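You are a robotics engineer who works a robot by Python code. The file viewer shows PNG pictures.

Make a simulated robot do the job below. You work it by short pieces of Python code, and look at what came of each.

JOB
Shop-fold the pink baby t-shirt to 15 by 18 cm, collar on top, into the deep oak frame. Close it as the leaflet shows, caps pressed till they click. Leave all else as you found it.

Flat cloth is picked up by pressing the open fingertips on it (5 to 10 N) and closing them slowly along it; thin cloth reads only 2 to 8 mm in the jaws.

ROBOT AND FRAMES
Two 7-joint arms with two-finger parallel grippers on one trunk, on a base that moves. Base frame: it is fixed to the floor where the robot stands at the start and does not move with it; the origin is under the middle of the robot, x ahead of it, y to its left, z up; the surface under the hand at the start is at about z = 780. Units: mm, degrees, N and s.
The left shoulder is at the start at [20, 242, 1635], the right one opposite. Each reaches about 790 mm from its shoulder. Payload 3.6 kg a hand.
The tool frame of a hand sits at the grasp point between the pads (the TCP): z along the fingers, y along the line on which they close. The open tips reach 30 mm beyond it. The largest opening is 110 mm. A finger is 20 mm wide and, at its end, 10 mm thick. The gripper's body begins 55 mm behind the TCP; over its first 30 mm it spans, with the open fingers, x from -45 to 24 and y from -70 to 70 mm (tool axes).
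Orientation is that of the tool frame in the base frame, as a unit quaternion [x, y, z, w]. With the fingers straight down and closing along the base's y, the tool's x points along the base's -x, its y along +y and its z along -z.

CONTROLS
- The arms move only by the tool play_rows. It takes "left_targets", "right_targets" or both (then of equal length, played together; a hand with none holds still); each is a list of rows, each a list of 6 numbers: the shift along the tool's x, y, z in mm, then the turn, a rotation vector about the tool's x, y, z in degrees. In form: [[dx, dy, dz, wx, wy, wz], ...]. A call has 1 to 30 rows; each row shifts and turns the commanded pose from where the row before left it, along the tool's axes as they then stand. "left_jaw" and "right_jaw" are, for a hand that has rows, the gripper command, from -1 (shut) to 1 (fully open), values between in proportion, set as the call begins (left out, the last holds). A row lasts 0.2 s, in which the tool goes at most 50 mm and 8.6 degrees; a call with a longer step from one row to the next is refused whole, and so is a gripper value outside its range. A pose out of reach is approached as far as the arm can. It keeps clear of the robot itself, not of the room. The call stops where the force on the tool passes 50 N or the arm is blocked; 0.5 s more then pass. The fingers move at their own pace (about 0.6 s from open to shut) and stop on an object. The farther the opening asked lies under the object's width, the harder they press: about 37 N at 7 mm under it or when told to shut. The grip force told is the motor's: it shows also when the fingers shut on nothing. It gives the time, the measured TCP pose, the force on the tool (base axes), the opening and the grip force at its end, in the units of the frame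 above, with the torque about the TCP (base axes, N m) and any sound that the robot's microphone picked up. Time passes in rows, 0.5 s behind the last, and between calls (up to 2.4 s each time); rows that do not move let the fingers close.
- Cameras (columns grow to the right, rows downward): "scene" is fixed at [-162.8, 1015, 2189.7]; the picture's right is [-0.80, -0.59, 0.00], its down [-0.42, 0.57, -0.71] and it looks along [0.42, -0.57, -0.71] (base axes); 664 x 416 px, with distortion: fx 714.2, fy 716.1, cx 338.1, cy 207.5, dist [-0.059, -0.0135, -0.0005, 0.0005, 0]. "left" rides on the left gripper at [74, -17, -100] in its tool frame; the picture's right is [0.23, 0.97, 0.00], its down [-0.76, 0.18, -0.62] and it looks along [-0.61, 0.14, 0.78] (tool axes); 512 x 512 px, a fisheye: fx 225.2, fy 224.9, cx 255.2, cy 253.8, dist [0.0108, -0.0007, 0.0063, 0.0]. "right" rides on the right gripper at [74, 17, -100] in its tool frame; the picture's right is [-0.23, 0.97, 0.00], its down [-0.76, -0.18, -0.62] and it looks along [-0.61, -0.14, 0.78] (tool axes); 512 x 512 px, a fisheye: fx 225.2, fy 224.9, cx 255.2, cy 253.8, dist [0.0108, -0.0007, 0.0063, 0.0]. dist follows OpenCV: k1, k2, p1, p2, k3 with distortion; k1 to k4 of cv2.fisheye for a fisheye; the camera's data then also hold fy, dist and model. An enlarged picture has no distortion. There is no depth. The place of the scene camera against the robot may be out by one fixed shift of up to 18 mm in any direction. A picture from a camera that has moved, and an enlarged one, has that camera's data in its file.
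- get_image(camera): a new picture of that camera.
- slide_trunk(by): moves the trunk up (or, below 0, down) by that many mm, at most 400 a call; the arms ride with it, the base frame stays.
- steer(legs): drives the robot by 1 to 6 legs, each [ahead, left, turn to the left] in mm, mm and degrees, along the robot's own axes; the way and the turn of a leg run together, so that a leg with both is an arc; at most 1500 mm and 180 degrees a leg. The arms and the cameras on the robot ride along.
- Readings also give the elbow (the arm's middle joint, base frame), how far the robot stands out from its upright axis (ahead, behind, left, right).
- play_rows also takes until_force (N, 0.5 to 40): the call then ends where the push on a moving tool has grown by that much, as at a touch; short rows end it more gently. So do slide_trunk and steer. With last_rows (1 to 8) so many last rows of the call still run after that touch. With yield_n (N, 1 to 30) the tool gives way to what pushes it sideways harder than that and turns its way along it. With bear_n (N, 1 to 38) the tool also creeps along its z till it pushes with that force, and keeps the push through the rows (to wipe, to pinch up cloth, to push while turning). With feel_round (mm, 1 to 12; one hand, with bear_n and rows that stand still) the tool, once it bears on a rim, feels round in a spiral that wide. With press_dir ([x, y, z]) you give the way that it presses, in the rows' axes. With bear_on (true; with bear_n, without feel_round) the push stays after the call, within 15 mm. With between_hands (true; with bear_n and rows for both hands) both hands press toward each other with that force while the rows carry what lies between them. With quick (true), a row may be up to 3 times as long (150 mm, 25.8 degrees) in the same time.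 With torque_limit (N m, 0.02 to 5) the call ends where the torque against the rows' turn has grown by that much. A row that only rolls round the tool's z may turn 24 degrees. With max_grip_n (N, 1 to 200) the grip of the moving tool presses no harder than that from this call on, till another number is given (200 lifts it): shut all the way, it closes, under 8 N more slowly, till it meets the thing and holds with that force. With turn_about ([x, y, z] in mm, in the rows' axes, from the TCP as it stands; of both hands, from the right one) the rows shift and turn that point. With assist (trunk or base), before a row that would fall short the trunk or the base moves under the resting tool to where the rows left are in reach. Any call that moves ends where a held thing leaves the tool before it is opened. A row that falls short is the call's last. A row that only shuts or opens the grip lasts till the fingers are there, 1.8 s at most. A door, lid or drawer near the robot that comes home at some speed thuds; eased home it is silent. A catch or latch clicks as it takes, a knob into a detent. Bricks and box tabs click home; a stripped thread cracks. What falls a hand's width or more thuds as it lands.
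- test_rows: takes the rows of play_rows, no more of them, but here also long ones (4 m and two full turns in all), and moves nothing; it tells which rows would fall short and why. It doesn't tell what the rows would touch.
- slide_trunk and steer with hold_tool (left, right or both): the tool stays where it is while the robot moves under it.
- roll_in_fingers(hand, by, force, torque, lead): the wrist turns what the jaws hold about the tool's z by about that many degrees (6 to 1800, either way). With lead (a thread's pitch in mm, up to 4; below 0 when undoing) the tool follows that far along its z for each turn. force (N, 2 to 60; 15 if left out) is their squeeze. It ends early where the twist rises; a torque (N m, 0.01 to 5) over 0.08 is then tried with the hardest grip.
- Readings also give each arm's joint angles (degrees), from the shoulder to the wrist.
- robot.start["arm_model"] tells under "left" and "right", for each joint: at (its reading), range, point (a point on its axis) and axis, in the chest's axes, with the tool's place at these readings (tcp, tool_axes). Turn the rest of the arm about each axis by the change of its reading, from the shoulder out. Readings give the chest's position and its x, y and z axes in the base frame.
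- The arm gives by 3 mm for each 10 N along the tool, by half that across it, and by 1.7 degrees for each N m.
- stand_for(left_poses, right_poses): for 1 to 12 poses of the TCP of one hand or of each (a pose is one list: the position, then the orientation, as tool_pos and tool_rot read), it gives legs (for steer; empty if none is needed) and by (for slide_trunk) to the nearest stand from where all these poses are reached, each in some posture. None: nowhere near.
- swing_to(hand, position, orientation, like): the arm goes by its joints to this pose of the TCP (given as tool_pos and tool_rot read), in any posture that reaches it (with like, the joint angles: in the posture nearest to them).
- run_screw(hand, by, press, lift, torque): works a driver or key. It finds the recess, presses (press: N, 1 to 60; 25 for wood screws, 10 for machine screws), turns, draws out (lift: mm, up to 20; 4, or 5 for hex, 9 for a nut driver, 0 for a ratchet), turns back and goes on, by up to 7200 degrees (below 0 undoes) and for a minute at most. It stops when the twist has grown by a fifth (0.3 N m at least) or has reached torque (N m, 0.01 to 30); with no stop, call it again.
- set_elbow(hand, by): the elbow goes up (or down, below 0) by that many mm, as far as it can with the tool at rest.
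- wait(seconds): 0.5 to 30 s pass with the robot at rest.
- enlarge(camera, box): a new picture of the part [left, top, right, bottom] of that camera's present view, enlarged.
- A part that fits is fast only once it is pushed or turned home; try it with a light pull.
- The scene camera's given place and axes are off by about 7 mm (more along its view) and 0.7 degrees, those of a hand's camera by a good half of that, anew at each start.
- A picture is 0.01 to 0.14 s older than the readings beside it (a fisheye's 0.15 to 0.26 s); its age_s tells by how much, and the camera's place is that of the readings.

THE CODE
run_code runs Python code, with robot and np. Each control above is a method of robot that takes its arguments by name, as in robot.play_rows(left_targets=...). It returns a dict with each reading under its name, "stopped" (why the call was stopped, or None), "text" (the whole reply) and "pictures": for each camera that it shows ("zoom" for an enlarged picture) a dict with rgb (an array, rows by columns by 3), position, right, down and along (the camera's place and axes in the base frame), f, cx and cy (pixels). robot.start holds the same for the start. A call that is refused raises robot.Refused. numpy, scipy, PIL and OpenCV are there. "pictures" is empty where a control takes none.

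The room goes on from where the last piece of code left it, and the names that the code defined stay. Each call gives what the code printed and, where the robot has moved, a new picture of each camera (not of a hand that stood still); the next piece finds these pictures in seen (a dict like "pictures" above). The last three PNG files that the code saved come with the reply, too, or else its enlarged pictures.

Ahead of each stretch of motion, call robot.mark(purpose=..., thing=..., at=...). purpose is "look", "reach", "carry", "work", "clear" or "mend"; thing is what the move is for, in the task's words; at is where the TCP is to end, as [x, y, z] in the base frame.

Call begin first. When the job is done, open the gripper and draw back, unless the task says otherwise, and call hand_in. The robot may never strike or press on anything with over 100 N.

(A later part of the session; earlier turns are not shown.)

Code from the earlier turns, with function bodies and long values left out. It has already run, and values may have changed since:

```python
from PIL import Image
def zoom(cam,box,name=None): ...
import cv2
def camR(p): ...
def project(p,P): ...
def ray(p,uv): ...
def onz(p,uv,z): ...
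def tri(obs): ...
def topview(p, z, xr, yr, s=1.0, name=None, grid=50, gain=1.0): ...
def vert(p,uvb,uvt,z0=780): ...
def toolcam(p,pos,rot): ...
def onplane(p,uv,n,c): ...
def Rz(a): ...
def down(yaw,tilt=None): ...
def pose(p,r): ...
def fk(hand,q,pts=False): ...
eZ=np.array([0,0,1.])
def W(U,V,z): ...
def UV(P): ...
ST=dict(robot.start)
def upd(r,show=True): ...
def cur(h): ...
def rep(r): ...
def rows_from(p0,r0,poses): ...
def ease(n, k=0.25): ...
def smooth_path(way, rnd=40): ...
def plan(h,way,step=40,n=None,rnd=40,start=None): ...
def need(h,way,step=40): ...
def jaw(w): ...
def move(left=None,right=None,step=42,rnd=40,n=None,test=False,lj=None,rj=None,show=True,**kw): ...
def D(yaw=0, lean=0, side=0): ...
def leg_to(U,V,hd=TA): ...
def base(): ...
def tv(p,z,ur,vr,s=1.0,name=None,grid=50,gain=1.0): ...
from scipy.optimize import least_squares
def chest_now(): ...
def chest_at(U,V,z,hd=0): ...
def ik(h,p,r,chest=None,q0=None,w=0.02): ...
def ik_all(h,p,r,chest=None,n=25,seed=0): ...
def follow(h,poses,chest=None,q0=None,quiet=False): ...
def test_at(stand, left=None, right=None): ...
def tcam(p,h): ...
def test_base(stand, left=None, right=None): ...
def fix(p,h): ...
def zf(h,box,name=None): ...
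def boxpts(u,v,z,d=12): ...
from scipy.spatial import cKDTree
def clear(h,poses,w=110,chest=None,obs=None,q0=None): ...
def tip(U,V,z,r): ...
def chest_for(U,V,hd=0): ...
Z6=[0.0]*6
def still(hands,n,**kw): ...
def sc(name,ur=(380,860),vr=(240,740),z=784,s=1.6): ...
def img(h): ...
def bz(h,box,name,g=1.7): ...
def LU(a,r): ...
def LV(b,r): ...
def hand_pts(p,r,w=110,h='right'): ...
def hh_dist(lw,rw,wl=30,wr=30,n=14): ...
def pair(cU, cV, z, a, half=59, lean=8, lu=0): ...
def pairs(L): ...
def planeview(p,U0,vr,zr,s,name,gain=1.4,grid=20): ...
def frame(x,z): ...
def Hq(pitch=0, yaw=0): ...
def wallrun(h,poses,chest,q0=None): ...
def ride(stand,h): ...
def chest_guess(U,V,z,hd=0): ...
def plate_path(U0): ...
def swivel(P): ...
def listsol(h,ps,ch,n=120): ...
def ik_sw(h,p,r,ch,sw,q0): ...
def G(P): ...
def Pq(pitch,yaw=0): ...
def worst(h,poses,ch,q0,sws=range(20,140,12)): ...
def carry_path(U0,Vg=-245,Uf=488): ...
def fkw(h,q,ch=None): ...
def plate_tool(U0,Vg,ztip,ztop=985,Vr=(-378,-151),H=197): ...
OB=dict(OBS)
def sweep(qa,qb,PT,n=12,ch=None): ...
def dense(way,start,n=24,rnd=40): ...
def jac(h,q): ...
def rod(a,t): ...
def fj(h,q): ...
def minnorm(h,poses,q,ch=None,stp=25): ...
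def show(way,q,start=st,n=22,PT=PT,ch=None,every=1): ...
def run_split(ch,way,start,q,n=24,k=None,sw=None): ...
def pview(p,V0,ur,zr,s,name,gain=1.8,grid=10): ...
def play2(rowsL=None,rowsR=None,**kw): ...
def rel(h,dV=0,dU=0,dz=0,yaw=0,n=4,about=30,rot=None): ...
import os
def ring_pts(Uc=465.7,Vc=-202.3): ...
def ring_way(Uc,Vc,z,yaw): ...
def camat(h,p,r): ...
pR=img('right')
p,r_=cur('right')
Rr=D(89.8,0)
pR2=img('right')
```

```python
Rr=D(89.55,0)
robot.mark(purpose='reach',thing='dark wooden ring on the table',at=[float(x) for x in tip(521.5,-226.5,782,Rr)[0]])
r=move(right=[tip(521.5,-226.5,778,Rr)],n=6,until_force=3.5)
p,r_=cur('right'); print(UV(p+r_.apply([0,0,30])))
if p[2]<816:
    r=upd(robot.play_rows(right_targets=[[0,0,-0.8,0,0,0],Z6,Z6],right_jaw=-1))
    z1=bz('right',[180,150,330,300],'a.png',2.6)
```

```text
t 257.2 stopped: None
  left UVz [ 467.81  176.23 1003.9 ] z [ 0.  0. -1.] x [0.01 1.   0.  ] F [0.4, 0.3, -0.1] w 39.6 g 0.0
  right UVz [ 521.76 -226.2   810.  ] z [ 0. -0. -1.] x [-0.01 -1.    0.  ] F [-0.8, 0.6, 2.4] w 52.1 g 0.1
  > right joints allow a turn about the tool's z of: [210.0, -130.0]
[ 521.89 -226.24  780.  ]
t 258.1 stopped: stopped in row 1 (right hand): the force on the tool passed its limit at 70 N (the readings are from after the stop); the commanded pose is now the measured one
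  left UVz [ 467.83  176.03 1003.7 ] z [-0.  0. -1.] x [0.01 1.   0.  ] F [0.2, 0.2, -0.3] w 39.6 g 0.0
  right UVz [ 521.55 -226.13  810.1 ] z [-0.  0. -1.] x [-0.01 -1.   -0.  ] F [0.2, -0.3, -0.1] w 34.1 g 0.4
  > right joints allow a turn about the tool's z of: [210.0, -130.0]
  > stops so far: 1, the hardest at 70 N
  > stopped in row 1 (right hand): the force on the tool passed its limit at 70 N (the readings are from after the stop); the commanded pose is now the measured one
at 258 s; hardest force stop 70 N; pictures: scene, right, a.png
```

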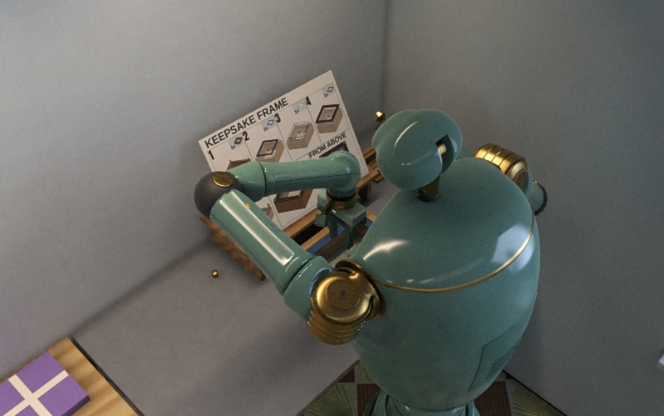

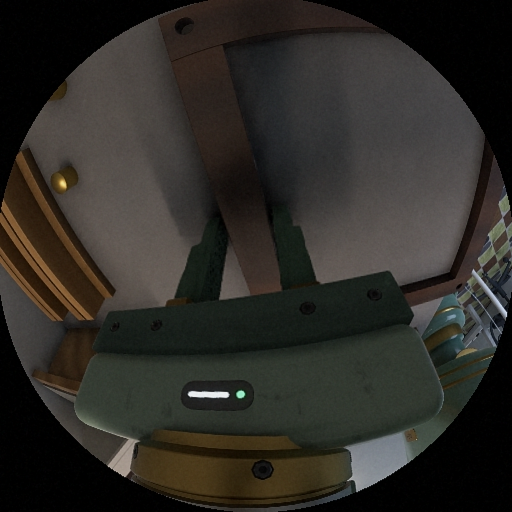

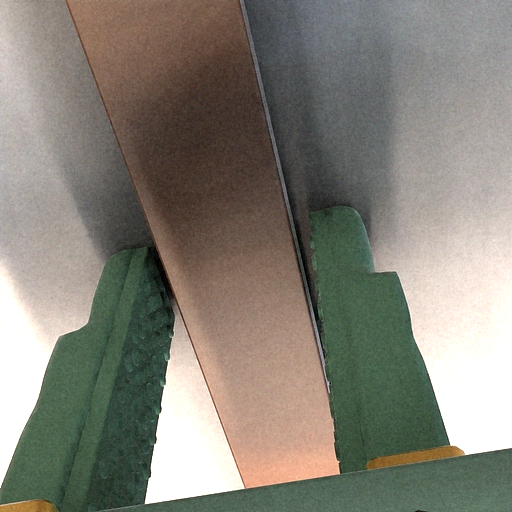

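```python
r=upd(robot.play_rows(right_targets=[[0,0,-2.2,0,0,0]]))
p,r_=cur('right'); print(UV(p+r_.apply([0,0,30])))
if p[2]>811.2:
    r=still(['right'],1,right_jaw=-1,max_grip_n=40)
    z1=bz('right',[180,150,330,300],'a.png',2.6)
```

```text
t 258.5 stopped: None
  left UVz [ 467.93  176.04 1003.8 ] z [ 0.  0. -1.] x [0.01 1.   0.  ] F [0.2, 0.2, 0.0] w 39.6 g 0.1
  right UVz [ 521.55 -226.13  811.3 ] z [-0.  0. -1.] x [-0.01 -1.   -0.  ] F [-0.1, -0.1, -0.5] w 34.1 g 0.1
  > right joints allow a turn about the tool's z of: [210.0, -130.0]
  > stops so far: 1, the hardest at 70 N
[ 521.54 -226.04  781.3 ]
t 259.3 stopped: None
  left UVz [ 467.95  175.94 1003.8 ] z [-0.  0. -1.] x [0.01 1.   0.  ] F [0.3, 0.2, -0.2] w 39.6 g 0.1
  right UVz [ 521.61 -225.82  811.8 ] z [-0.  0. -1.] x [-0. -1. -0.] F [0.1, -0.3, -0.5] w 26.9 g 36.6
  > right joints allow a turn about the tool's z of: [210.0, -130.0]
  > stops so far: 1, the hardest at 70 N
at 259 s; pictures: scene, right, a.png
```

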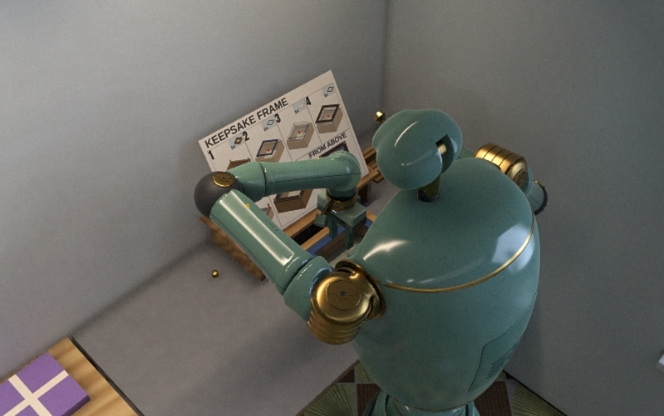

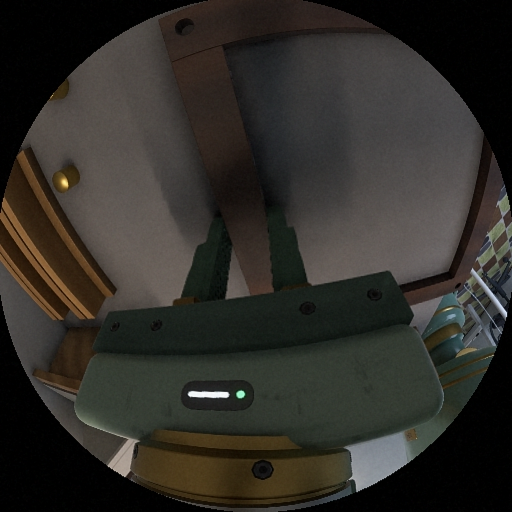

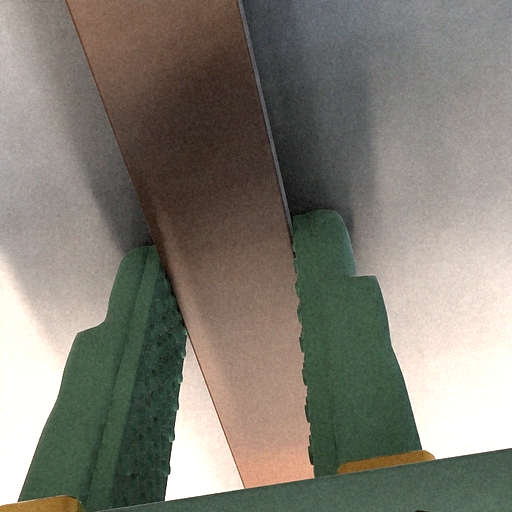

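```python
ref=img('right'); zr0=zf('right',[415,235,485,305]); pg,rg_=cur('right')
RP=rg_.inv().apply(ring_pts(415.3,-226.3)-pg)
robot.mark(purpose='carry',thing='dark wooden ring onto the four pins',at=[float(x) for x in tip(469,-9,863,D(0))[0]])
r=move(right=[tip(522,-226,815,Rr),ring_way(432,-208,870,87)],rnd=15,n=7)
zr1=zf('right',[415,235,485,305])
Image.fromarray(np.clip(np.hstack([zr0['rgb'],zr1['rgb']])*2.6,0,255).astype(np.uint8)).save('a.png'); print(ST['right_ft_torque'])
```

```text
t 261.2 stopped: None
  left UVz [ 467.96  175.84 1003.7 ] z [-0.  0. -1.] x [0.01 1.   0.  ] F [0.2, 0.1, -0.3] w 39.6 g 0.0
  right UVz [ 537.88 -213.94  900.  ] z [ 0.01  0.   -1.  ] x [-0.06 -1.   -0.  ] F [-0.1, -0.1, -2.4] w 26.9 g 36.5
  > right joints allow a turn about the tool's z of: [190.0, -170.0]
  > stops so far: 1, the hardest at 70 N
[-0.03, -0.2, 0.02]
at 261 s; pictures: scene, right, a.png
```

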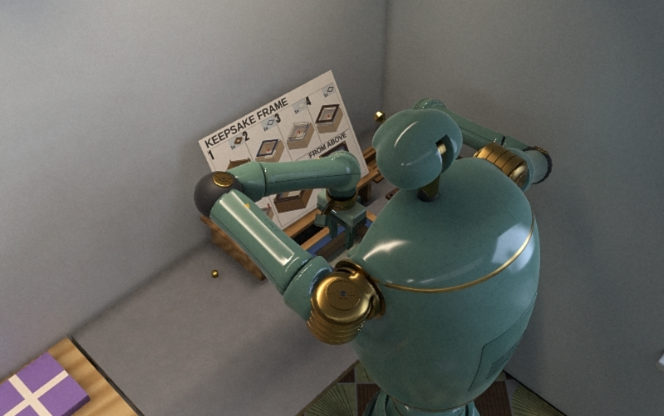

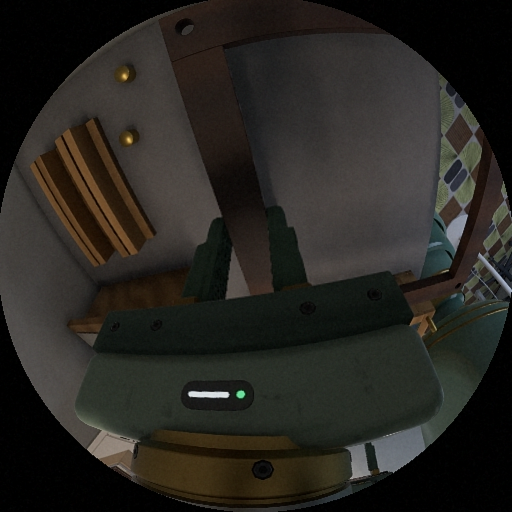

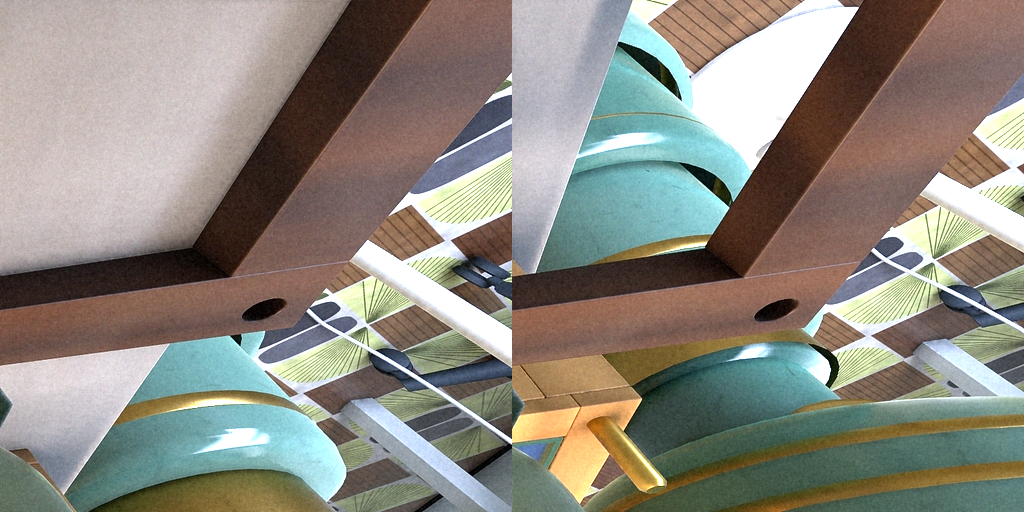

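```python
BOXN=[130,100,190,160]; BOXF=[335,145,395,205]
pn0=bz('left',BOXN,'a.png',1.8); pf0=bz('left',BOXF,'b.png',1.8)
wc=[ring_way(446,-195,910,72),ring_way(444,-160,915,40),ring_way(462,-70,912,6),ring_way(471,20,906,0),ring_way(469,99,899,0)]
show(wc,ST['right_joint angles'],cur('right'),20,RP,every=2)
t_=move(right=wc,test=True)
if 'every row' in t_['text']:
    r=move(right=wc,rnd=35,step=38)
    print(ST['right_joint angles'],UV(np.array(ST['chest position'])))
    pn1=bz('left',BOXN,'c.png',2.2); pf1=bz('left',BOXF,'d.png',2.2)
    ims=[np.array(Image.open(n)) for n in('a.png','b.png','c.png','d.png')]
    Image.fromarray(np.vstack([np.hstack(ims[:2]),np.hstack(ims[2:])])).save('e.png')
    for n in('a.png','b.png','c.png','d.png'): os.remove(n)
```

```text
1 [ 539. -216.  875.] [  12.   57.   -2.  115.  109. -132.  -14.] [ 267. -300. 1033.] sw 61 lea 68/112 sta 69/114 wal 48/79 box 43/172 gla 201/164 pin 57/177 tor 147/332 zmin 871
3 [ 543. -222.  894.] [  15.   61.   -4.  114.  113. -132.   -6.] [ 273. -310. 1053.] sw 64 lea 47/118 sta 49/125 wal 41/73 box 38/188 gla 183/157 pin 36/194 tor 146/337 zmin 892
5 [ 540. -231.  911.] [  15.   66.   -4.  114.  116. -129.    6.] [ 270. -322. 1076.] sw 68 lea 35/132 sta 37/138 wal 40/71 box 49/200 gla 156/159 pin 49/207 tor 153/338 zmin 909
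7 [ 525. -237.  913.] [   7.   70.    1.  117.  115. -124.   17.] [ 254. -331. 1092.] sw 72 lea 45/150 sta 40/154 wal 47/77 box 51/205 gla 142/176 pin 62/214 tor 169/335 zmin 911
9 [ 510. -235.  915.] [  -1.   72.    8.  120.  115. -120.   29.] [ 240. -336. 1106.] sw 76 lea 51/160 sta 48/163 wal 69/95 box 52/203 gla 137/196 pin 60/217 tor 168/328 zmin 912
11 [ 494. -211.  914.] [  -6.   74.    9.  126.  114. -117.   46.] [ 235. -340. 1116.] sw 79 lea 45/156 sta 44/160 wal 118/125 box 51/181 gla 139/210 pin 34/205 tor 122/295 zmin 911
13 [ 479. -184.  912.] [  -7.   77.    7.  131.  112. -113.   65.] [ 237. -343. 1128.] sw 83 lea 40/154 sta 42/159 wal 174/154 box 50/156 gla 147/227 pin 28/189 tor 73/246 zmin 910
15 [ 472. -128.  909.] [  17.   73.  -20.  138.  112. -118.   88.] [ 270. -334. 1108.] sw 79 lea 34/147 sta 38/154 wal 249/213 box 47/104 gla 155/237 pin 23/155 tor 40/183 zmin 907
17 [470. -58. 903.] [  35.   60.  -39.  141.  116. -133.  113.] [ 324. -300. 1059.] sw 69 lea 35/146 sta 35/154 wal 326/284 box 41/49 gla 175/249 pin 20/119 tor 23/125 zmin 901
19 [469. -17. 900.] [  43.   53.  -49.  141.  117. -138.  125.] [ 360. -273. 1043.] sw 65 lea 37/148 sta 34/154 wal 367/325 box 38/40 gla 199/264 pin 14/114 tor 19/96 zmin 898
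20 [469.  -7. 899.] [  44.   51.  -51.  141.  118. -139.  127.] [ 367. -266. 1040.] sw 64 lea 37/149 sta 34/153 wal 376/335 box 37/39 gla 205/269 pin 16/114 tor 19/90 zmin 897
19 rows: every row is in reach
t 266.0 stopped: None
  left UVz [ 467.95  175.94 1003.8 ] z [ 0.  0. -1.] x [0.01 1.   0.  ] F [0.3, -0.1, 0.0] w 39.6 g 0.0
  right UVz [468.69  -6.53 928.7 ] z [-0.01 -0.   -1.  ] x [-1.   -0.01  0.01] F [-0.1, -0.3, -2.4] w 26.9 g 36.8
  > right joints allow a turn about the tool's z of: [50.0, -310.0]
  > stops so far: 1, the hardest at 70 N
[44.3, 50.8, -51.2, 140.3, 118.8, -139.9, 127.9] [ 206.07  204.03 1202.6 ]
at 266 s; pictures: scene, right, e.png
```

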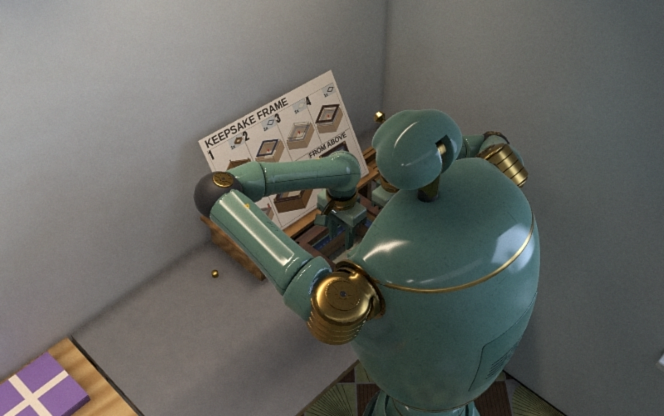

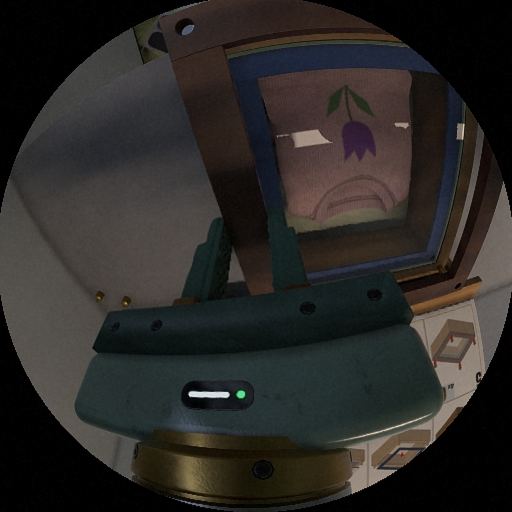

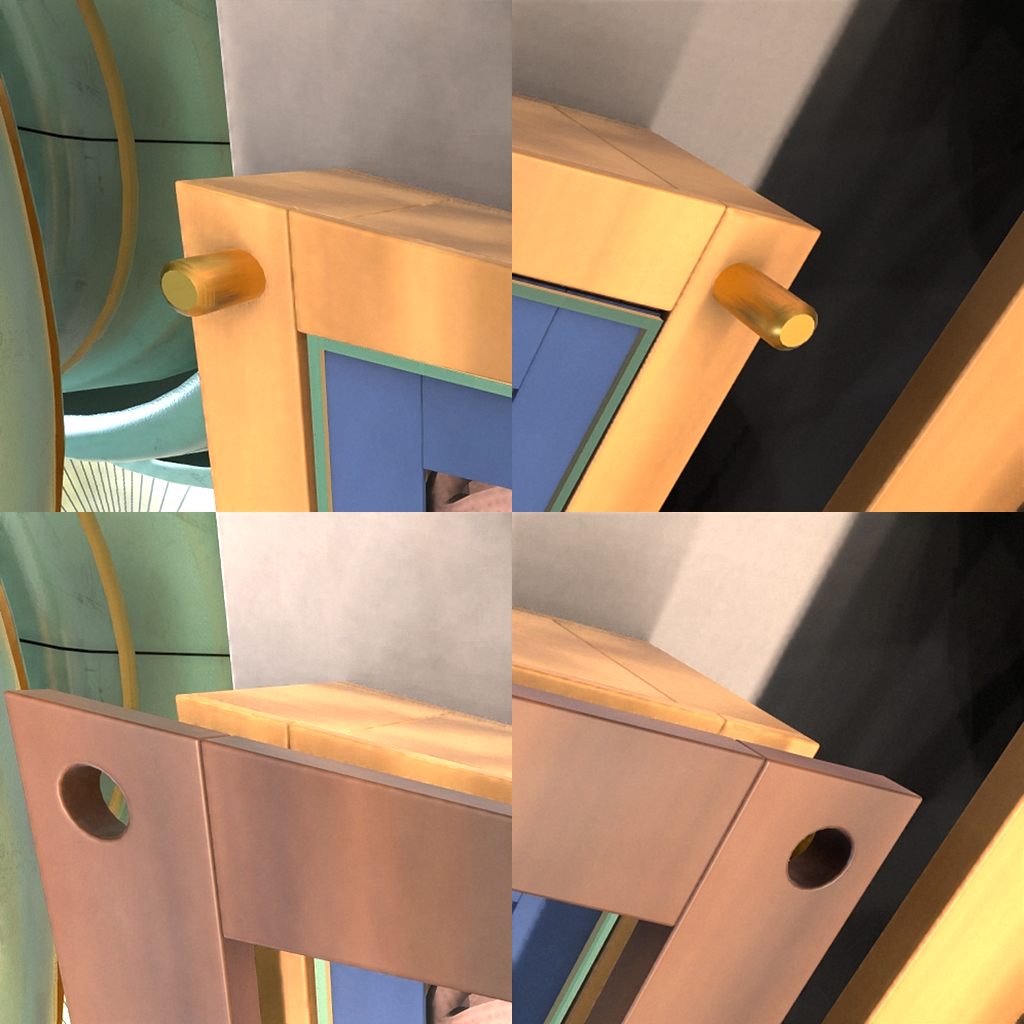

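```python
pN=UV(onz(pn0,(179,289),884)); pF=UV(onz(pf0,(286,331),884)); print('pin tops',np.round(pN,1),np.round(pF,1),np.linalg.norm(pN-pF),'bases',np.round(UV(onz(pn0,(246,275),860)),1),np.round(UV(onz(pf0,(225,285),860)),1))
for z in(902,904,906,908,910):
    a=UV(onz(pn1,(94,290),z)); b=UV(onz(pf1,(308,346),z)); print(z,np.round(a,1),np.round(b,1),'%.1f'%np.linalg.norm(a-b))
print(UV(pn0['position']),UV(pn1['position']))
zr=bz('right',[150,0,240,90],'a.png',2.6)
zq=bz('right',[420,245,480,305],'b.png',2.6)
```

```text
pin tops [344.8 205.1 884. ] [594.2 204.6 884. ] 249.30363299657 bases [346.  205.4 860. ] [593.7 205.  860. ]
902 [340.4 205.7 902. ] [587.1 206.8 902. ] 246.7
904 [341.5 206.1 904. ] [585.7 207.3 904. ] 244.2
906 [342.6 206.6 906. ] [584.4 207.7 906. ] 241.8
908 [343.7 207.  908. ] [583.  208.1 908. ] 239.3
910 [344.7 207.4 910. ] [581.6 208.5 910. ] 236.9
[ 449.11  248.38 1104.2 ] [ 449.    248.47 1104.2 ]
at 266 s; pictures: a.png, b.png
```

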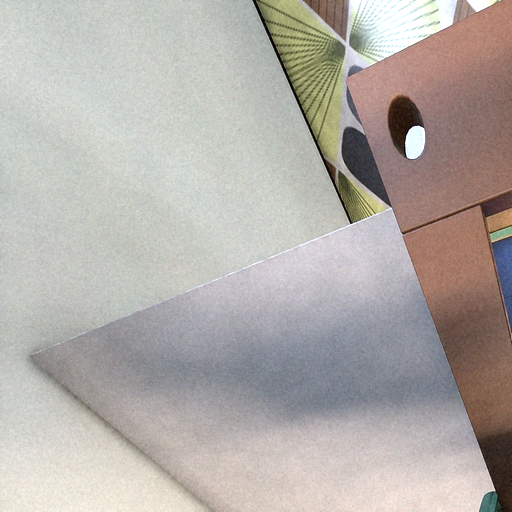

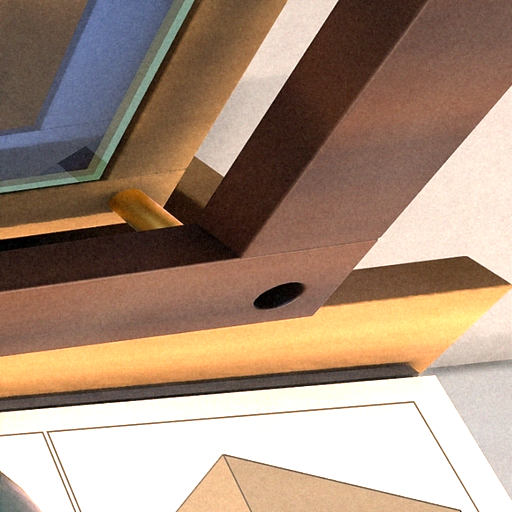

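```python
Xh,e1=tri([(pf1,(308,346)),(zq,(278,295))]); Xp,e2=tri([(pf0,(225,285)),(zq,(127,201))]); print('hole',UV(Xh),e1,'pin base',UV(Xp),e2,'diff',UV(Xh-Xp))
r=upd(robot.play_rows(right_targets=rel('right',dU=4.0,dV=-1.0,dz=-1,yaw=-0.36,n=3)))
pn1=bz('left',BOXN,'c.png',2.4); pf1=bz('left',BOXF,'d.png',2.4)
ims=[np.array(Image.open(n)) for n in('c.png','d.png')]
Image.fromarray(np.hstack(ims)).save('e.png')
for n in('c.png','d.png'): os.remove(n)
zq=bz('right',[420,245,480,305],'b.png',2.6)
```

```text
hole [584.67 207.56 905.79] [0.1, 0.1] pin base [589.74 206.15 867.2 ] [0.3, 0.3] diff [-5.06  1.41 38.59]
t 266.8 stopped: None
  left UVz [ 468.03  176.05 1003.7 ] z [-0.  0. -1.] x [0.01 1.   0.  ] F [0.2, -0.2, 0.1] w 39.6 g 0.0
  right UVz [472.73  -8.25 927.6 ] z [-0. -0. -1.] x [-1.  0.  0.] F [-0.1, -0.1, -2.2] w 26.9 g 37.3
  > right joints allow a turn about the tool's z of: [50.0, -310.0]
  > stops so far: 1, the hardest at 70 N
at 267 s; pictures: scene, right, e.png, b.png
```

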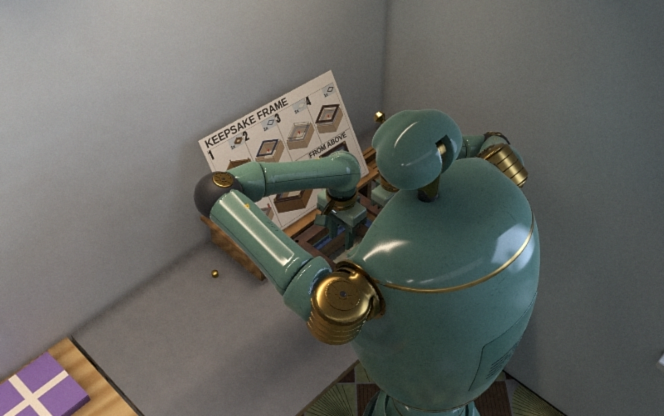

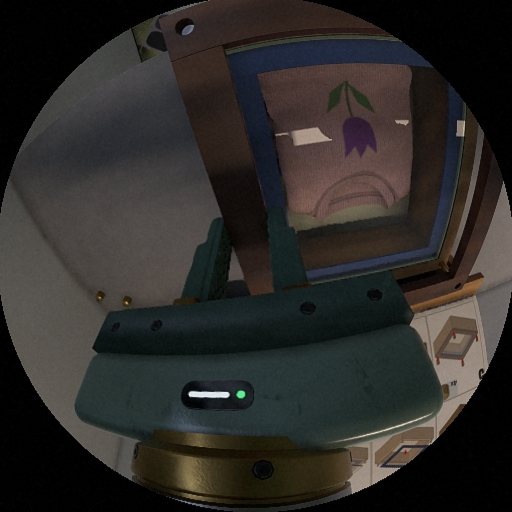

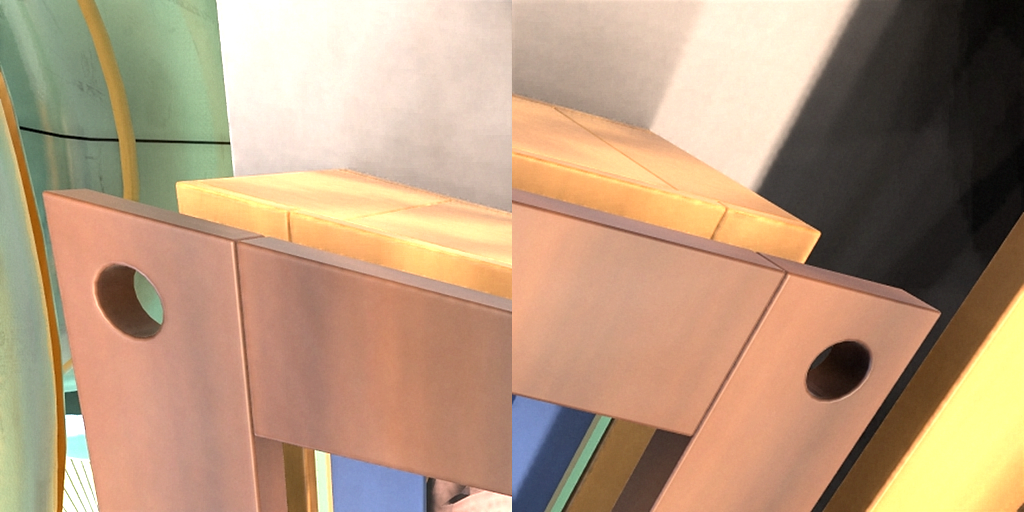

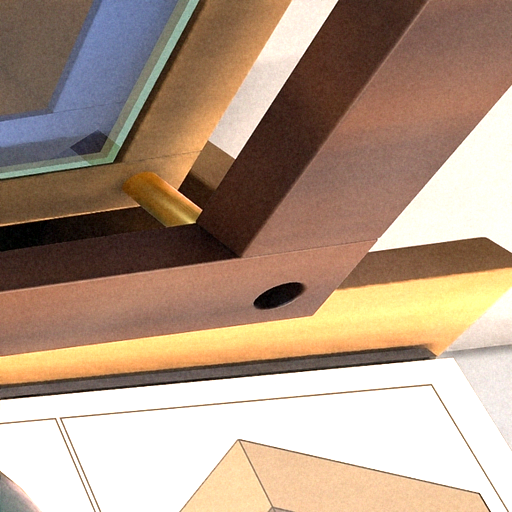

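```python
for z in(898,899,900,901):
    a=UV(onz(pn1,(129,301),z)); b=UV(onz(pf1,(327,370),z)); print(z,np.round(a,1),np.round(b,1),'%.1f'%np.linalg.norm(a-b))
Xh,e1=tri([(pf1,(327,370)),(zq,(278,295))]); Xp,e2=tri([(pf0,(225,285)),(zq,(140,184))]); print('diff',UV(Xh-Xp),e1,e2)
print(np.round(UV(onz(pn0,(179,289),885.3)),1),np.round(UV(onz(pf0,(286,331),885.3)),1))
print('hole dia',np.linalg.norm(onz(pn1,(122,263),900)-onz(pn1,(136,339),900)),'pin dia',np.linalg.norm(onz(pn0,(240,250),860)-onz(pn0,(252,299),860)))
```

```text
898 [343.5 204.6 898. ] [595.2 203.3 898. ] 251.7
899 [344.  204.8 899. ] [594.5 203.5 899. ] 250.5
900 [344.5 205.  900. ] [593.8 203.7 900. ] 249.3
901 [345.  205.2 901. ] [593.1 204.  901. ] 248.0
diff [-0.56 -1.01 39.9 ] [0.2, 0.2] [0.3, 0.3]
[345.5 205.4 885.3] [593.3 204.8 885.3]
hole dia 10.255369523478304 pin dia 7.590010380302177
at 267 s; pictures: none, as the robot has not moved
```

```python
p,r_=cur('right'); t0=UV(p+r_.apply([0,0,30])); Rn=Rz(0.1)*r_
rows=plan('right',[tip(t0[0]+0.6,t0[1]+0.5,t0[2]-2,Rn),tip(t0[0]+0.6,t0[1]+0.5,862,Rn)],n=9,rnd=1)
r=upd(robot.play_rows(right_targets=rows,until_force=5)); print(ST['right_ft_torque'])
pn1=bz('left',BOXN,'c.png',2.4); pf1=bz('left',BOXF,'d.png',2.4)
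ims=[np.array(Image.open(n)) for n in('c.png','d.png')]
Image.fromarray(np.hstack(ims)).save('e.png')
for n in('c.png','d.png'): os.remove(n)
```

```text
t 269.2 stopped: stopped in row 9 (right hand): the force on the tool changed by as much as was asked; the commanded pose now lies on the row's line, as far along as the tool got
  left UVz [ 467.82  176.13 1003.8 ] z [-0.  0. -1.] x [0.01 1.   0.  ] F [0.3, -0.1, -0.4] w 39.6 g 0.1
  right UVz [473.07  -6.9  897.1 ] z [-0.    0.01 -1.  ] x [-1.  0.  0.] F [-0.7, -0.5, -0.5] w 26.9 g 37.9
  > right joints allow a turn about the tool's z of: [50.0, -300.0]
  > stops so far: 1, the hardest at 70 N
  > stopped in row 9 (right hand): the force on the tool changed by as much as was asked; the commanded pose now lies on the row's line, as far along as the tool got
[0.13, -0.01, 0.07]
at 269 s; pictures: scene, right, e.png
```

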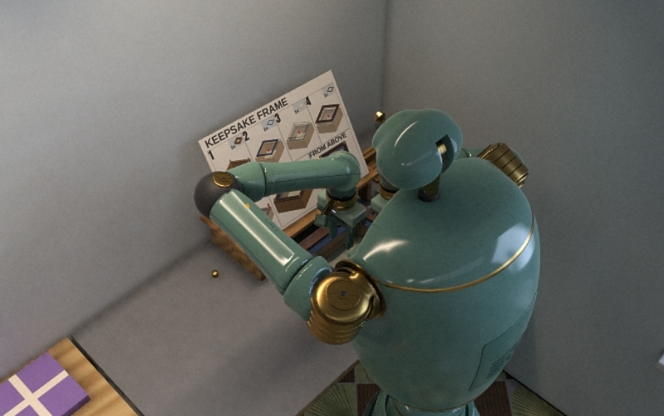

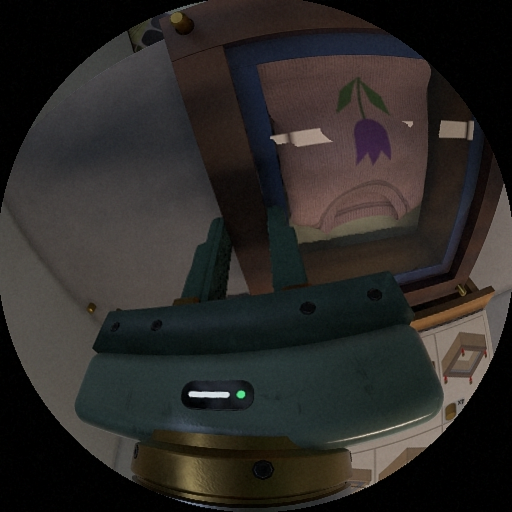

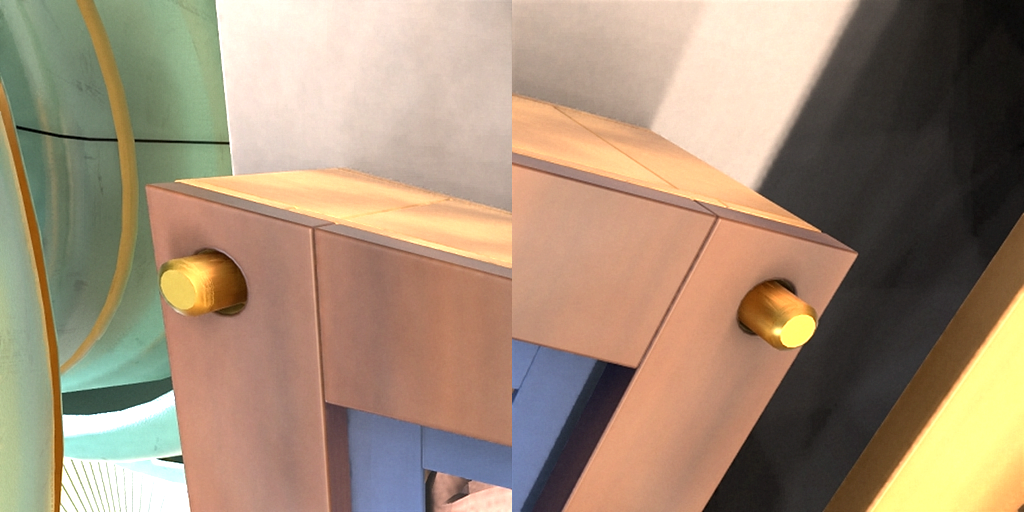

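```python
OB['box']=np.array([[u,v,z] for u in np.linspace(334.5,604,28) for v in np.linspace(-23,218,25) for z in(872,)])
OB['pins']=np.array([[u,v,z] for u in(345.5,593.5) for v in(-11,205) for z in(875,885,890)],float)
TR={k:cKDTree(v) for k,v in OB.items()}
def sim(h,way,q=None,start=None,n=16,w=34,ch=None,every=2,skip=()):
    d=dense(way,start or cur(h),n,30); o=minnorm(h,d,ST[h+'_joint angles'] if q is None else q,ch)
    for i,((q,P),(p,r)) in enumerate(zip(o,d)):
        if i%every and i<n-1: continue
        H=hand_pts(p,r,w,h); fl=UV(p+r.apply([0,0,-110])); segs=[(P[1],P[3],50),(P[3],P[4],48),(P[4],P[5],45),(P[5],fl,45)]
        A=np.vstack([np.c_[np.linspace(a,b,10),np.full(10,rad)] for a,b,rad in segs])
        print(i+1,np.round(UV(p+r.apply([0,0,30]))),np.round(q),np.round(P[3]),' '.join('%s %.0f/%.0f'%(k[:3],t.query(H)[0].min(),(t.query(A[:,:3])[0]-A[:,3])[(10 if k=='torso' else 0):].min()) for k,t in TR.items() if k not in skip))
    return o[-1][0],d[-1]
p,r_=cur('right')
wr=[(p+[0,0,45],r_),tip(560,-220,900,D(-45,8)),tip(613,-350,850,D(-88,14)),tip(613,-352,820,D(-88,14))]
qR,eR=sim('right',wr)
wl=[tip(560,340,950,D(-90,8)),tip(700,385,880,D(-90,14)),tip(741,364,820,D(-90,14))]
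qL,eL=sim('left',wl,skip=('wall','rack'))
move(right=wr+[tip(613,-356,784,D(-88,14))],left=wl+[tip(741,361,784,D(-90,14))],test=True)
```

```text
1 [473.  -7. 879.] [  38.   49.  -48.  138.  112. -139.  123.] [ 354. -260. 1022.] lea 136/161 sta 137/166 wal 334/88 box 7/102 gla 265/277 rac 260/297 pin 102/131 tor 96/155
3 [481. -27. 910.] [  44.   54.  -47.  139.  119. -138.  127.] [ 359. -278. 1052.] lea 143/167 sta 143/182 wal 313/70 box 38/133 gla 250/268 rac 253/303 pin 103/152 tor 108/171
5 [511. -99. 907.] [  33.   63.  -33.  134.  112. -129.  120.] [ 315. -308. 1072.] lea 105/139 sta 107/164 wal 240/40 box 58/144 gla 207/224 rac 204/260 pin 93/154 tor 165/229
7 [ 541. -172.  903.] [  25.   69.  -24.  125.  105. -119.  116.] [ 288. -325. 1093.] lea 88/126 sta 82/151 wal 171/23 box 125/175 gla 171/193 rac 151/229 pin 140/179 tor 232/287
9 [ 567. -236.  894.] [  23.   70.  -20.  114.  100. -114.  117.] [ 282. -328. 1098.] lea 106/134 sta 108/154 wal 117/20 box 151/208 gla 142/167 rac 120/206 pin 163/210 tor 295/324
11 [ 586. -283.  876.] [  25.   67.  -21.  104.   95. -114.  124.] [ 292. -321. 1085.] lea 103/145 sta 110/156 wal 75/27 box 161/229 gla 118/141 rac 92/179 pin 163/232 tor 345/319
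13 [ 605. -329.  858.] [  30.   62.  -22.   91.   90. -115.  129.] [ 310. -309. 1069.] lea 101/166 sta 102/171 wal 37/33 box 190/256 gla 99/115 rac 67/150 pin 197/254 tor 405/312
15 [ 613. -351.  832.] [  32.   58.  -23.   82.   84. -112.  129.] [ 321. -297. 1055.] lea 111/172 sta 110/174 wal 19/36 box 205/250 gla 91/103 rac 47/122 pin 213/244 tor 437/305
16 [ 613. -352.  820.] [  32.   57.  -23.   81.   82. -110.  128.] [ 322. -294. 1050.] lea 111/171 sta 108/171 wal 17/35 box 203/247 gla 91/103 rac 45/111 pin 210/241 tor 438/302
1 [472. 184. 973.] [ 111.    7. -103.  118.  123.  -88.   43.] [ 531.  458. 1268.] lea 176/215 sta 162/236 box 101/196 gla 393/415 pin 126/209 tor 81/94
3 [493. 220. 967.] [ 109.   16. -104.  122.  120.  -88.   39.] [ 528.  505. 1257.] lea 158/197 sta 142/221 box 95/190 gla 411/432 pin 107/195 tor 101/114
5 [524. 276. 959.] [ 106.   30. -104.  124.  116.  -87.   28.] [ 507.  578. 1237.] lea 131/169 sta 112/198 box 100/192 gla 443/466 pin 102/190 tor 138/153
7 [557. 329. 950.] [ 103.   42. -102.  121.  115.  -87.   14.] [ 477.  632. 1217.] lea 101/141 sta 86/179 box 129/208 gla 480/503 pin 130/202 tor 185/202
9 [608. 355. 926.] [  97.   44. -100.  110.  114.  -84.   -0.] [ 469.  642. 1194.] lea 61/100 sta 59/152 box 139/206 gla 490/513 pin 146/202 tor 245/261
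11 [664. 373. 898.] [ 92.  42. -98.  95. 116. -81. -15.] [ 475.  632. 1172.] lea 43/71 sta 59/135 box 152/209 gla 499/520 pin 165/211 tor 309/316
13 [713. 378. 861.] [ 86.  35. -96.  78. 117. -79. -27.] [ 491.  603. 1146.] lea 46/62 sta 61/110 box 171/210 gla 502/520 pin 185/217 tor 361/298
15 [736. 367. 827.] [ 83.  29. -95.  66. 116. -77. -34.] [ 502.  570. 1124.] lea 44/56 sta 50/78 box 169/198 gla 490/507 pin 181/208 tor 383/278
16 [741. 364. 820.] [ 82.  27. -94.  63. 116. -77. -35.] [ 505.  561. 1120.] lea 46/57 sta 43/72 box 167/196 gla 487/504 pin 180/207 tor 388/273
19 rows: every row is in reach
at 269 s; pictures: scene
```

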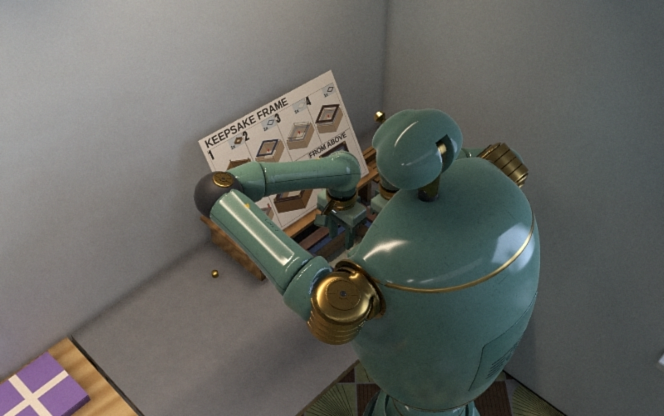

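```python
robot.mark(purpose='reach',thing='two brass caps on the table',at=[float(x) for x in tip(613,-356,785,D(-88,14))[0]])
n=need('right',wr,42)
rR=[Z6]*2+list(plan('right',wr,n=n,rnd=25)); rL=list(plan('left',wl,n=n+2,rnd=40))
r=play2(rL,rR,right_jaw=jaw(40),left_jaw=jaw(40))
pR=img('right'); pL=img('left')
zr=bz('right',[190,130,320,260],'a.png',2.4); zl=bz('left',[195,130,325,260],'b.png',2.0)
print(UV(np.array(ST['right_elbow'])))
```

```text
t 273.6 stopped: None
  left UVz [741.34 371.62 849.1 ] z [ 0.   -0.25 -0.97] x [-0.    0.97 -0.25] F [0.4, 0.2, 0.3] w 39.6 g 0.1
  right UVz [ 612.41 -345.84  851.  ] z [ 0.01 -0.25 -0.97] x [-0.03  0.97 -0.25] F [-0.2, 0.3, -0.5] w 39.8 g 0.0
  > left joints allow a turn about the tool's z of: [140.0, -230.0]
  > right joints allow a turn about the tool's z of: [40.0, -300.0]
  > stops so far: 1, the hardest at 70 N
[ 321.84 -299.01 1057.1 ]
at 274 s; pictures: scene, right, left, a.png, b.png
```

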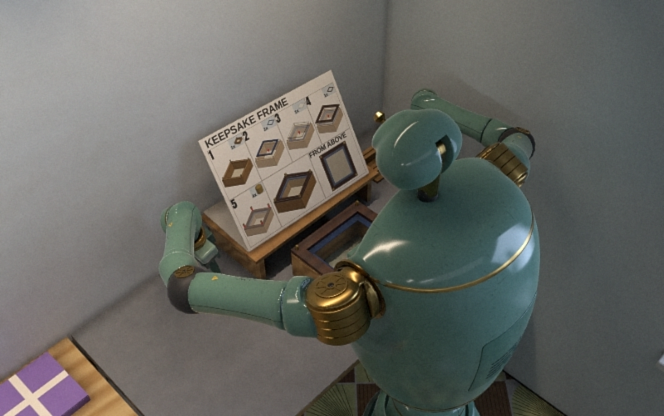

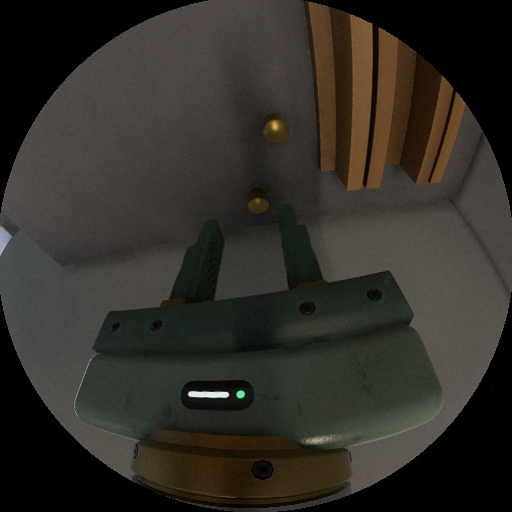

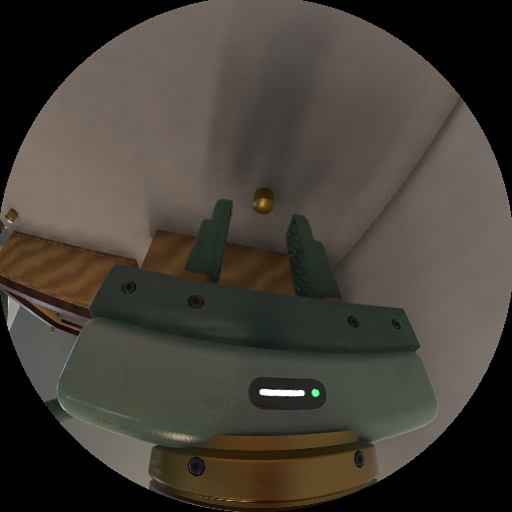

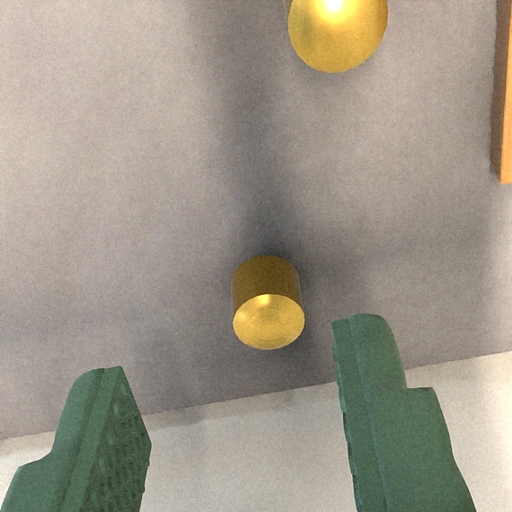

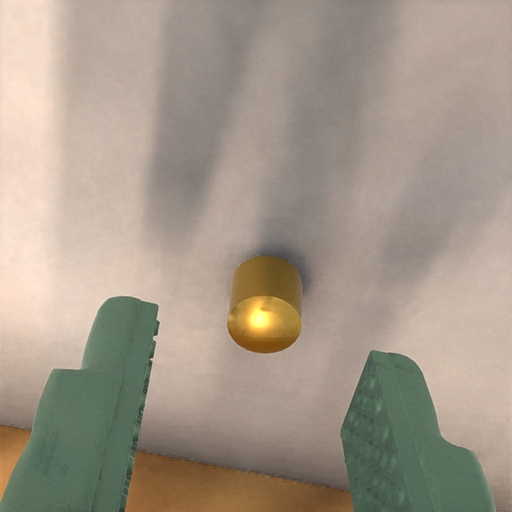

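```python
def capfit(p,top,wpx,near,zt=781):
    cam=UV(p['position']); E=UV(onz(p,near,zt))
    for h in(12,14,16,18):
        C=UV(onz(p,top,zt+h)); d=np.linalg.norm(onz(p,(top[0]-wpx/2,top[1]),zt+h)-onz(p,(top[0]+wpx/2,top[1]),zt+h))
        u=(E-cam)[:2]; u/=np.linalg.norm(u)
        print(h,np.round(C,1),'dia %.1f'%d,'from base',np.round(E[:2]+u*d/2,1))
capfit(zr,(269,322),71,(264,255)); capfit(zl,(264,324),75,(268,254))
print('wall',UV(onz(zr,(200,405),781)))
zc3=bz('right',[250,105,300,155],'c.png',2.2)
```

```text
12 [ 619.1 -364.4  793. ] dia 16.2 from base [ 619.6 -363.2]
14 [ 619.3 -362.7  795. ] dia 16.0 from base [ 619.6 -363.1]
16 [ 619.4 -361.   797. ] dia 15.7 from base [ 619.6 -363. ]
18 [ 619.6 -359.3  799. ] dia 15.5 from base [ 619.6 -362.9]
12 [746.  354.3 793. ] dia 16.8 from base [745.8 355.8]
14 [745.7 355.9 795. ] dia 16.5 from base [745.8 355.9]
16 [745.3 357.6 797. ] dia 16.3 from base [745.7 356. ]
18 [744.9 359.3 799. ] dia 16.0 from base [745.7 356.1]
wall [ 594.27 -399.19  781.  ]
at 274 s; pictures: c.png
```

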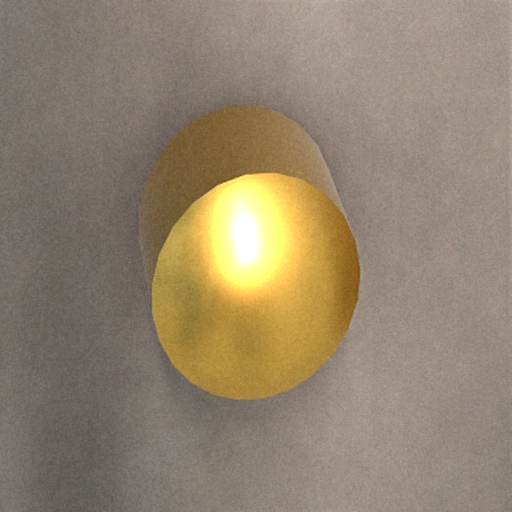

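```python
from scipy.spatial import ConvexHull
def gold_edge(p,seed,thr=0.33):
    im=cv2.GaussianBlur(p['rgb'].astype(np.float32),(0,0),1.2); s=(im[...,0]-im[...,2])/(im[...,0]+im[...,2]+8)
    m=((s>thr)|(im.min(2)>200)).astype(np.uint8); m=cv2.morphologyEx(m,cv2.MORPH_CLOSE,np.ones((5,5)))
    cs,_=cv2.findContours(m,cv2.RETR_EXTERNAL,cv2.CHAIN_APPROX_NONE)
    c=max(cs,key=lambda c:cv2.pointPolygonTest(c,(float(seed[0]),float(seed[1])),True)); return c[:,0].astype(float)
def cyl_outline(p,base,ax,r=8,h=14):
    a=np.linspace(0,2*np.pi,90,endpoint=False); e1=np.cross(ax,[1,0,0.1]); e1/=np.linalg.norm(e1); e2=np.cross(ax,e1)
    ring=r*(np.outer(np.cos(a),e1)+np.outer(np.sin(a),e2)); uv=project(p,np.vstack([base+ring,base+ring+h*ax])); return uv[ConvexHull(uv).vertices].astype(np.float32)
def fit_cap(p,X0,name=None,r=8,h=14,thr=0.25):
    E=gold_edge(p,project(p,(W(*X0)+[0,0,7])[None])[0],thr)[::3]
    def res(x):
        o=cyl_outline(p,W(*x),eZ,r,h); return [cv2.pointPolygonTest(o,(float(u),float(v)),True)-0.5 for u,v in E]
    s=least_squares(res,np.array(X0,float),loss='soft_l1',diff_step=None,x_scale=1,jac=lambda x:np.array([(np.array(res(x+d))-np.array(res(x-d)))/0.1 for d in np.eye(3)*0.05]).T)
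    if name:
        im=np.clip(p['rgb']*2.0,0,255).astype(np.uint8).copy(); cv2.polylines(im,[cyl_outline(p,W(*s.x),eZ,r,h).round().astype(np.int32)],True,(0,255,255),1); Image.fromarray(im).save(name)
    return s.x,np.median(np.abs(s.fun))
def zat(h,P,half=22):
    u,v=project(img(h),np.array(P)[None])[0]; return zf(h,[int(u-half),int(v-half),int(u+half),int(v+half)])
z4=zat('right',W(619.5,-363,788)); z1=zat('left',W(745,358,790)); z3=zat('right',W(642,-303,788),25)
print(fit_cap(z4,(619.5,-363,781),'a.png'),fit_cap(z1,(745,358,783),'b.png'),fit_cap(z3,(642,-303,781),'c.png'))
```

```text
(array([ 618.92, -365.25,  778.08]), np.float64(1.4400778329617812)) (array([745.57, 356.61, 782.39]), np.float64(0.851623313448782)) (array([ 641.12, -304.36,  780.12]), np.float64(1.0854327637499683))
at 274 s; pictures: a.png, b.png, c.png
```

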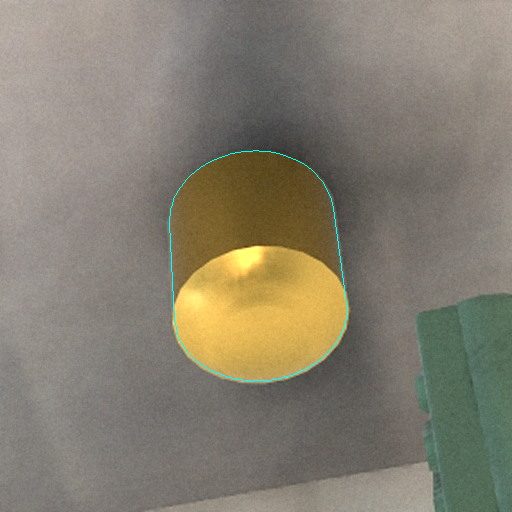

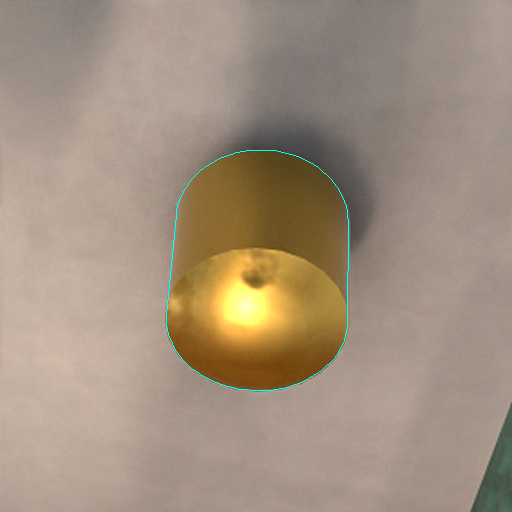

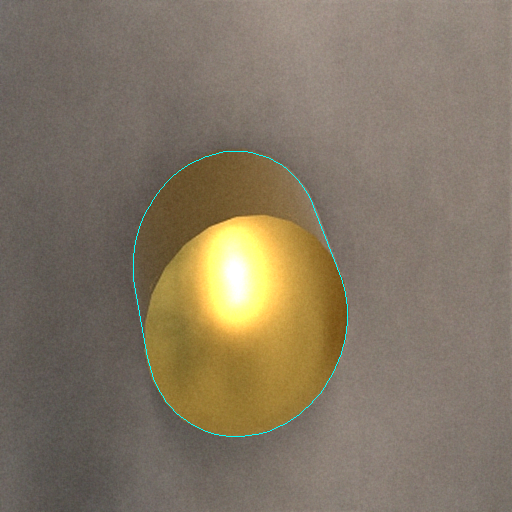

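```python
RR=D(-88,19); RL=D(-90,14)
wr=[tip(619,-362,800,RR),tip(619,-364,786,RR)]; wl=[tip(745.5,358,802,RL),tip(745.5,356.3,788,RL)]
sim('right',wr,n=4,every=1,skip=('torso','pins','glass','box','stand','leaflet'))
t_=move(right=wr,left=wl,test=True)
if 'every row' in t_['text']:
    r=move(right=wr,left=wl,n=6,rnd=8,rj=30,lj=30,until_force=5)
    zr=bz('right',[205,175,305,275],'a.png',2.6); zl=bz('left',[210,175,310,275],'b.png',2.2)
```

```text
1 [ 615. -356.  815.] [  33.   58.  -26.   80.   80. -108.  128.] [ 324. -296. 1052.] wal 17/36 rac 44/105
2 [ 617. -360.  805.] [  33.   57.  -27.   79.   76. -106.  127.] [ 327. -291. 1047.] wal 16/37 rac 39/93
3 [ 619. -363.  794.] [  33.   55.  -28.   77.   73. -104.  126.] [ 330. -287. 1042.] wal 16/36 rac 35/82
4 [ 619. -364.  786.] [  33.   55.  -28.   76.   72. -102.  125.] [ 331. -285. 1039.] wal 14/35 rac 35/76
2 rows: every row is in reach
t 275.7 stopped: None
  left UVz [745.2  363.12 816.9 ] z [ 0.   -0.24 -0.97] x [ 0.    0.97 -0.24] F [-0.1, 0.4, 0.1] w 29.8 g 0.0
  right UVz [ 618.75 -353.93  815.  ] z [ 0.01 -0.33 -0.95] x [-0.03  0.95 -0.33] F [-0.2, 0.0, -0.3] w 30.0 g 0.0
  > left joints allow a turn about the tool's z of: [130.0, -230.0]
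  > right joints allow a turn about the tool's z of: [50.0, -300.0]
  > stops so far: 1, the hardest at 70 N
at 276 s; pictures: scene, right, left, a.png, b.png
```

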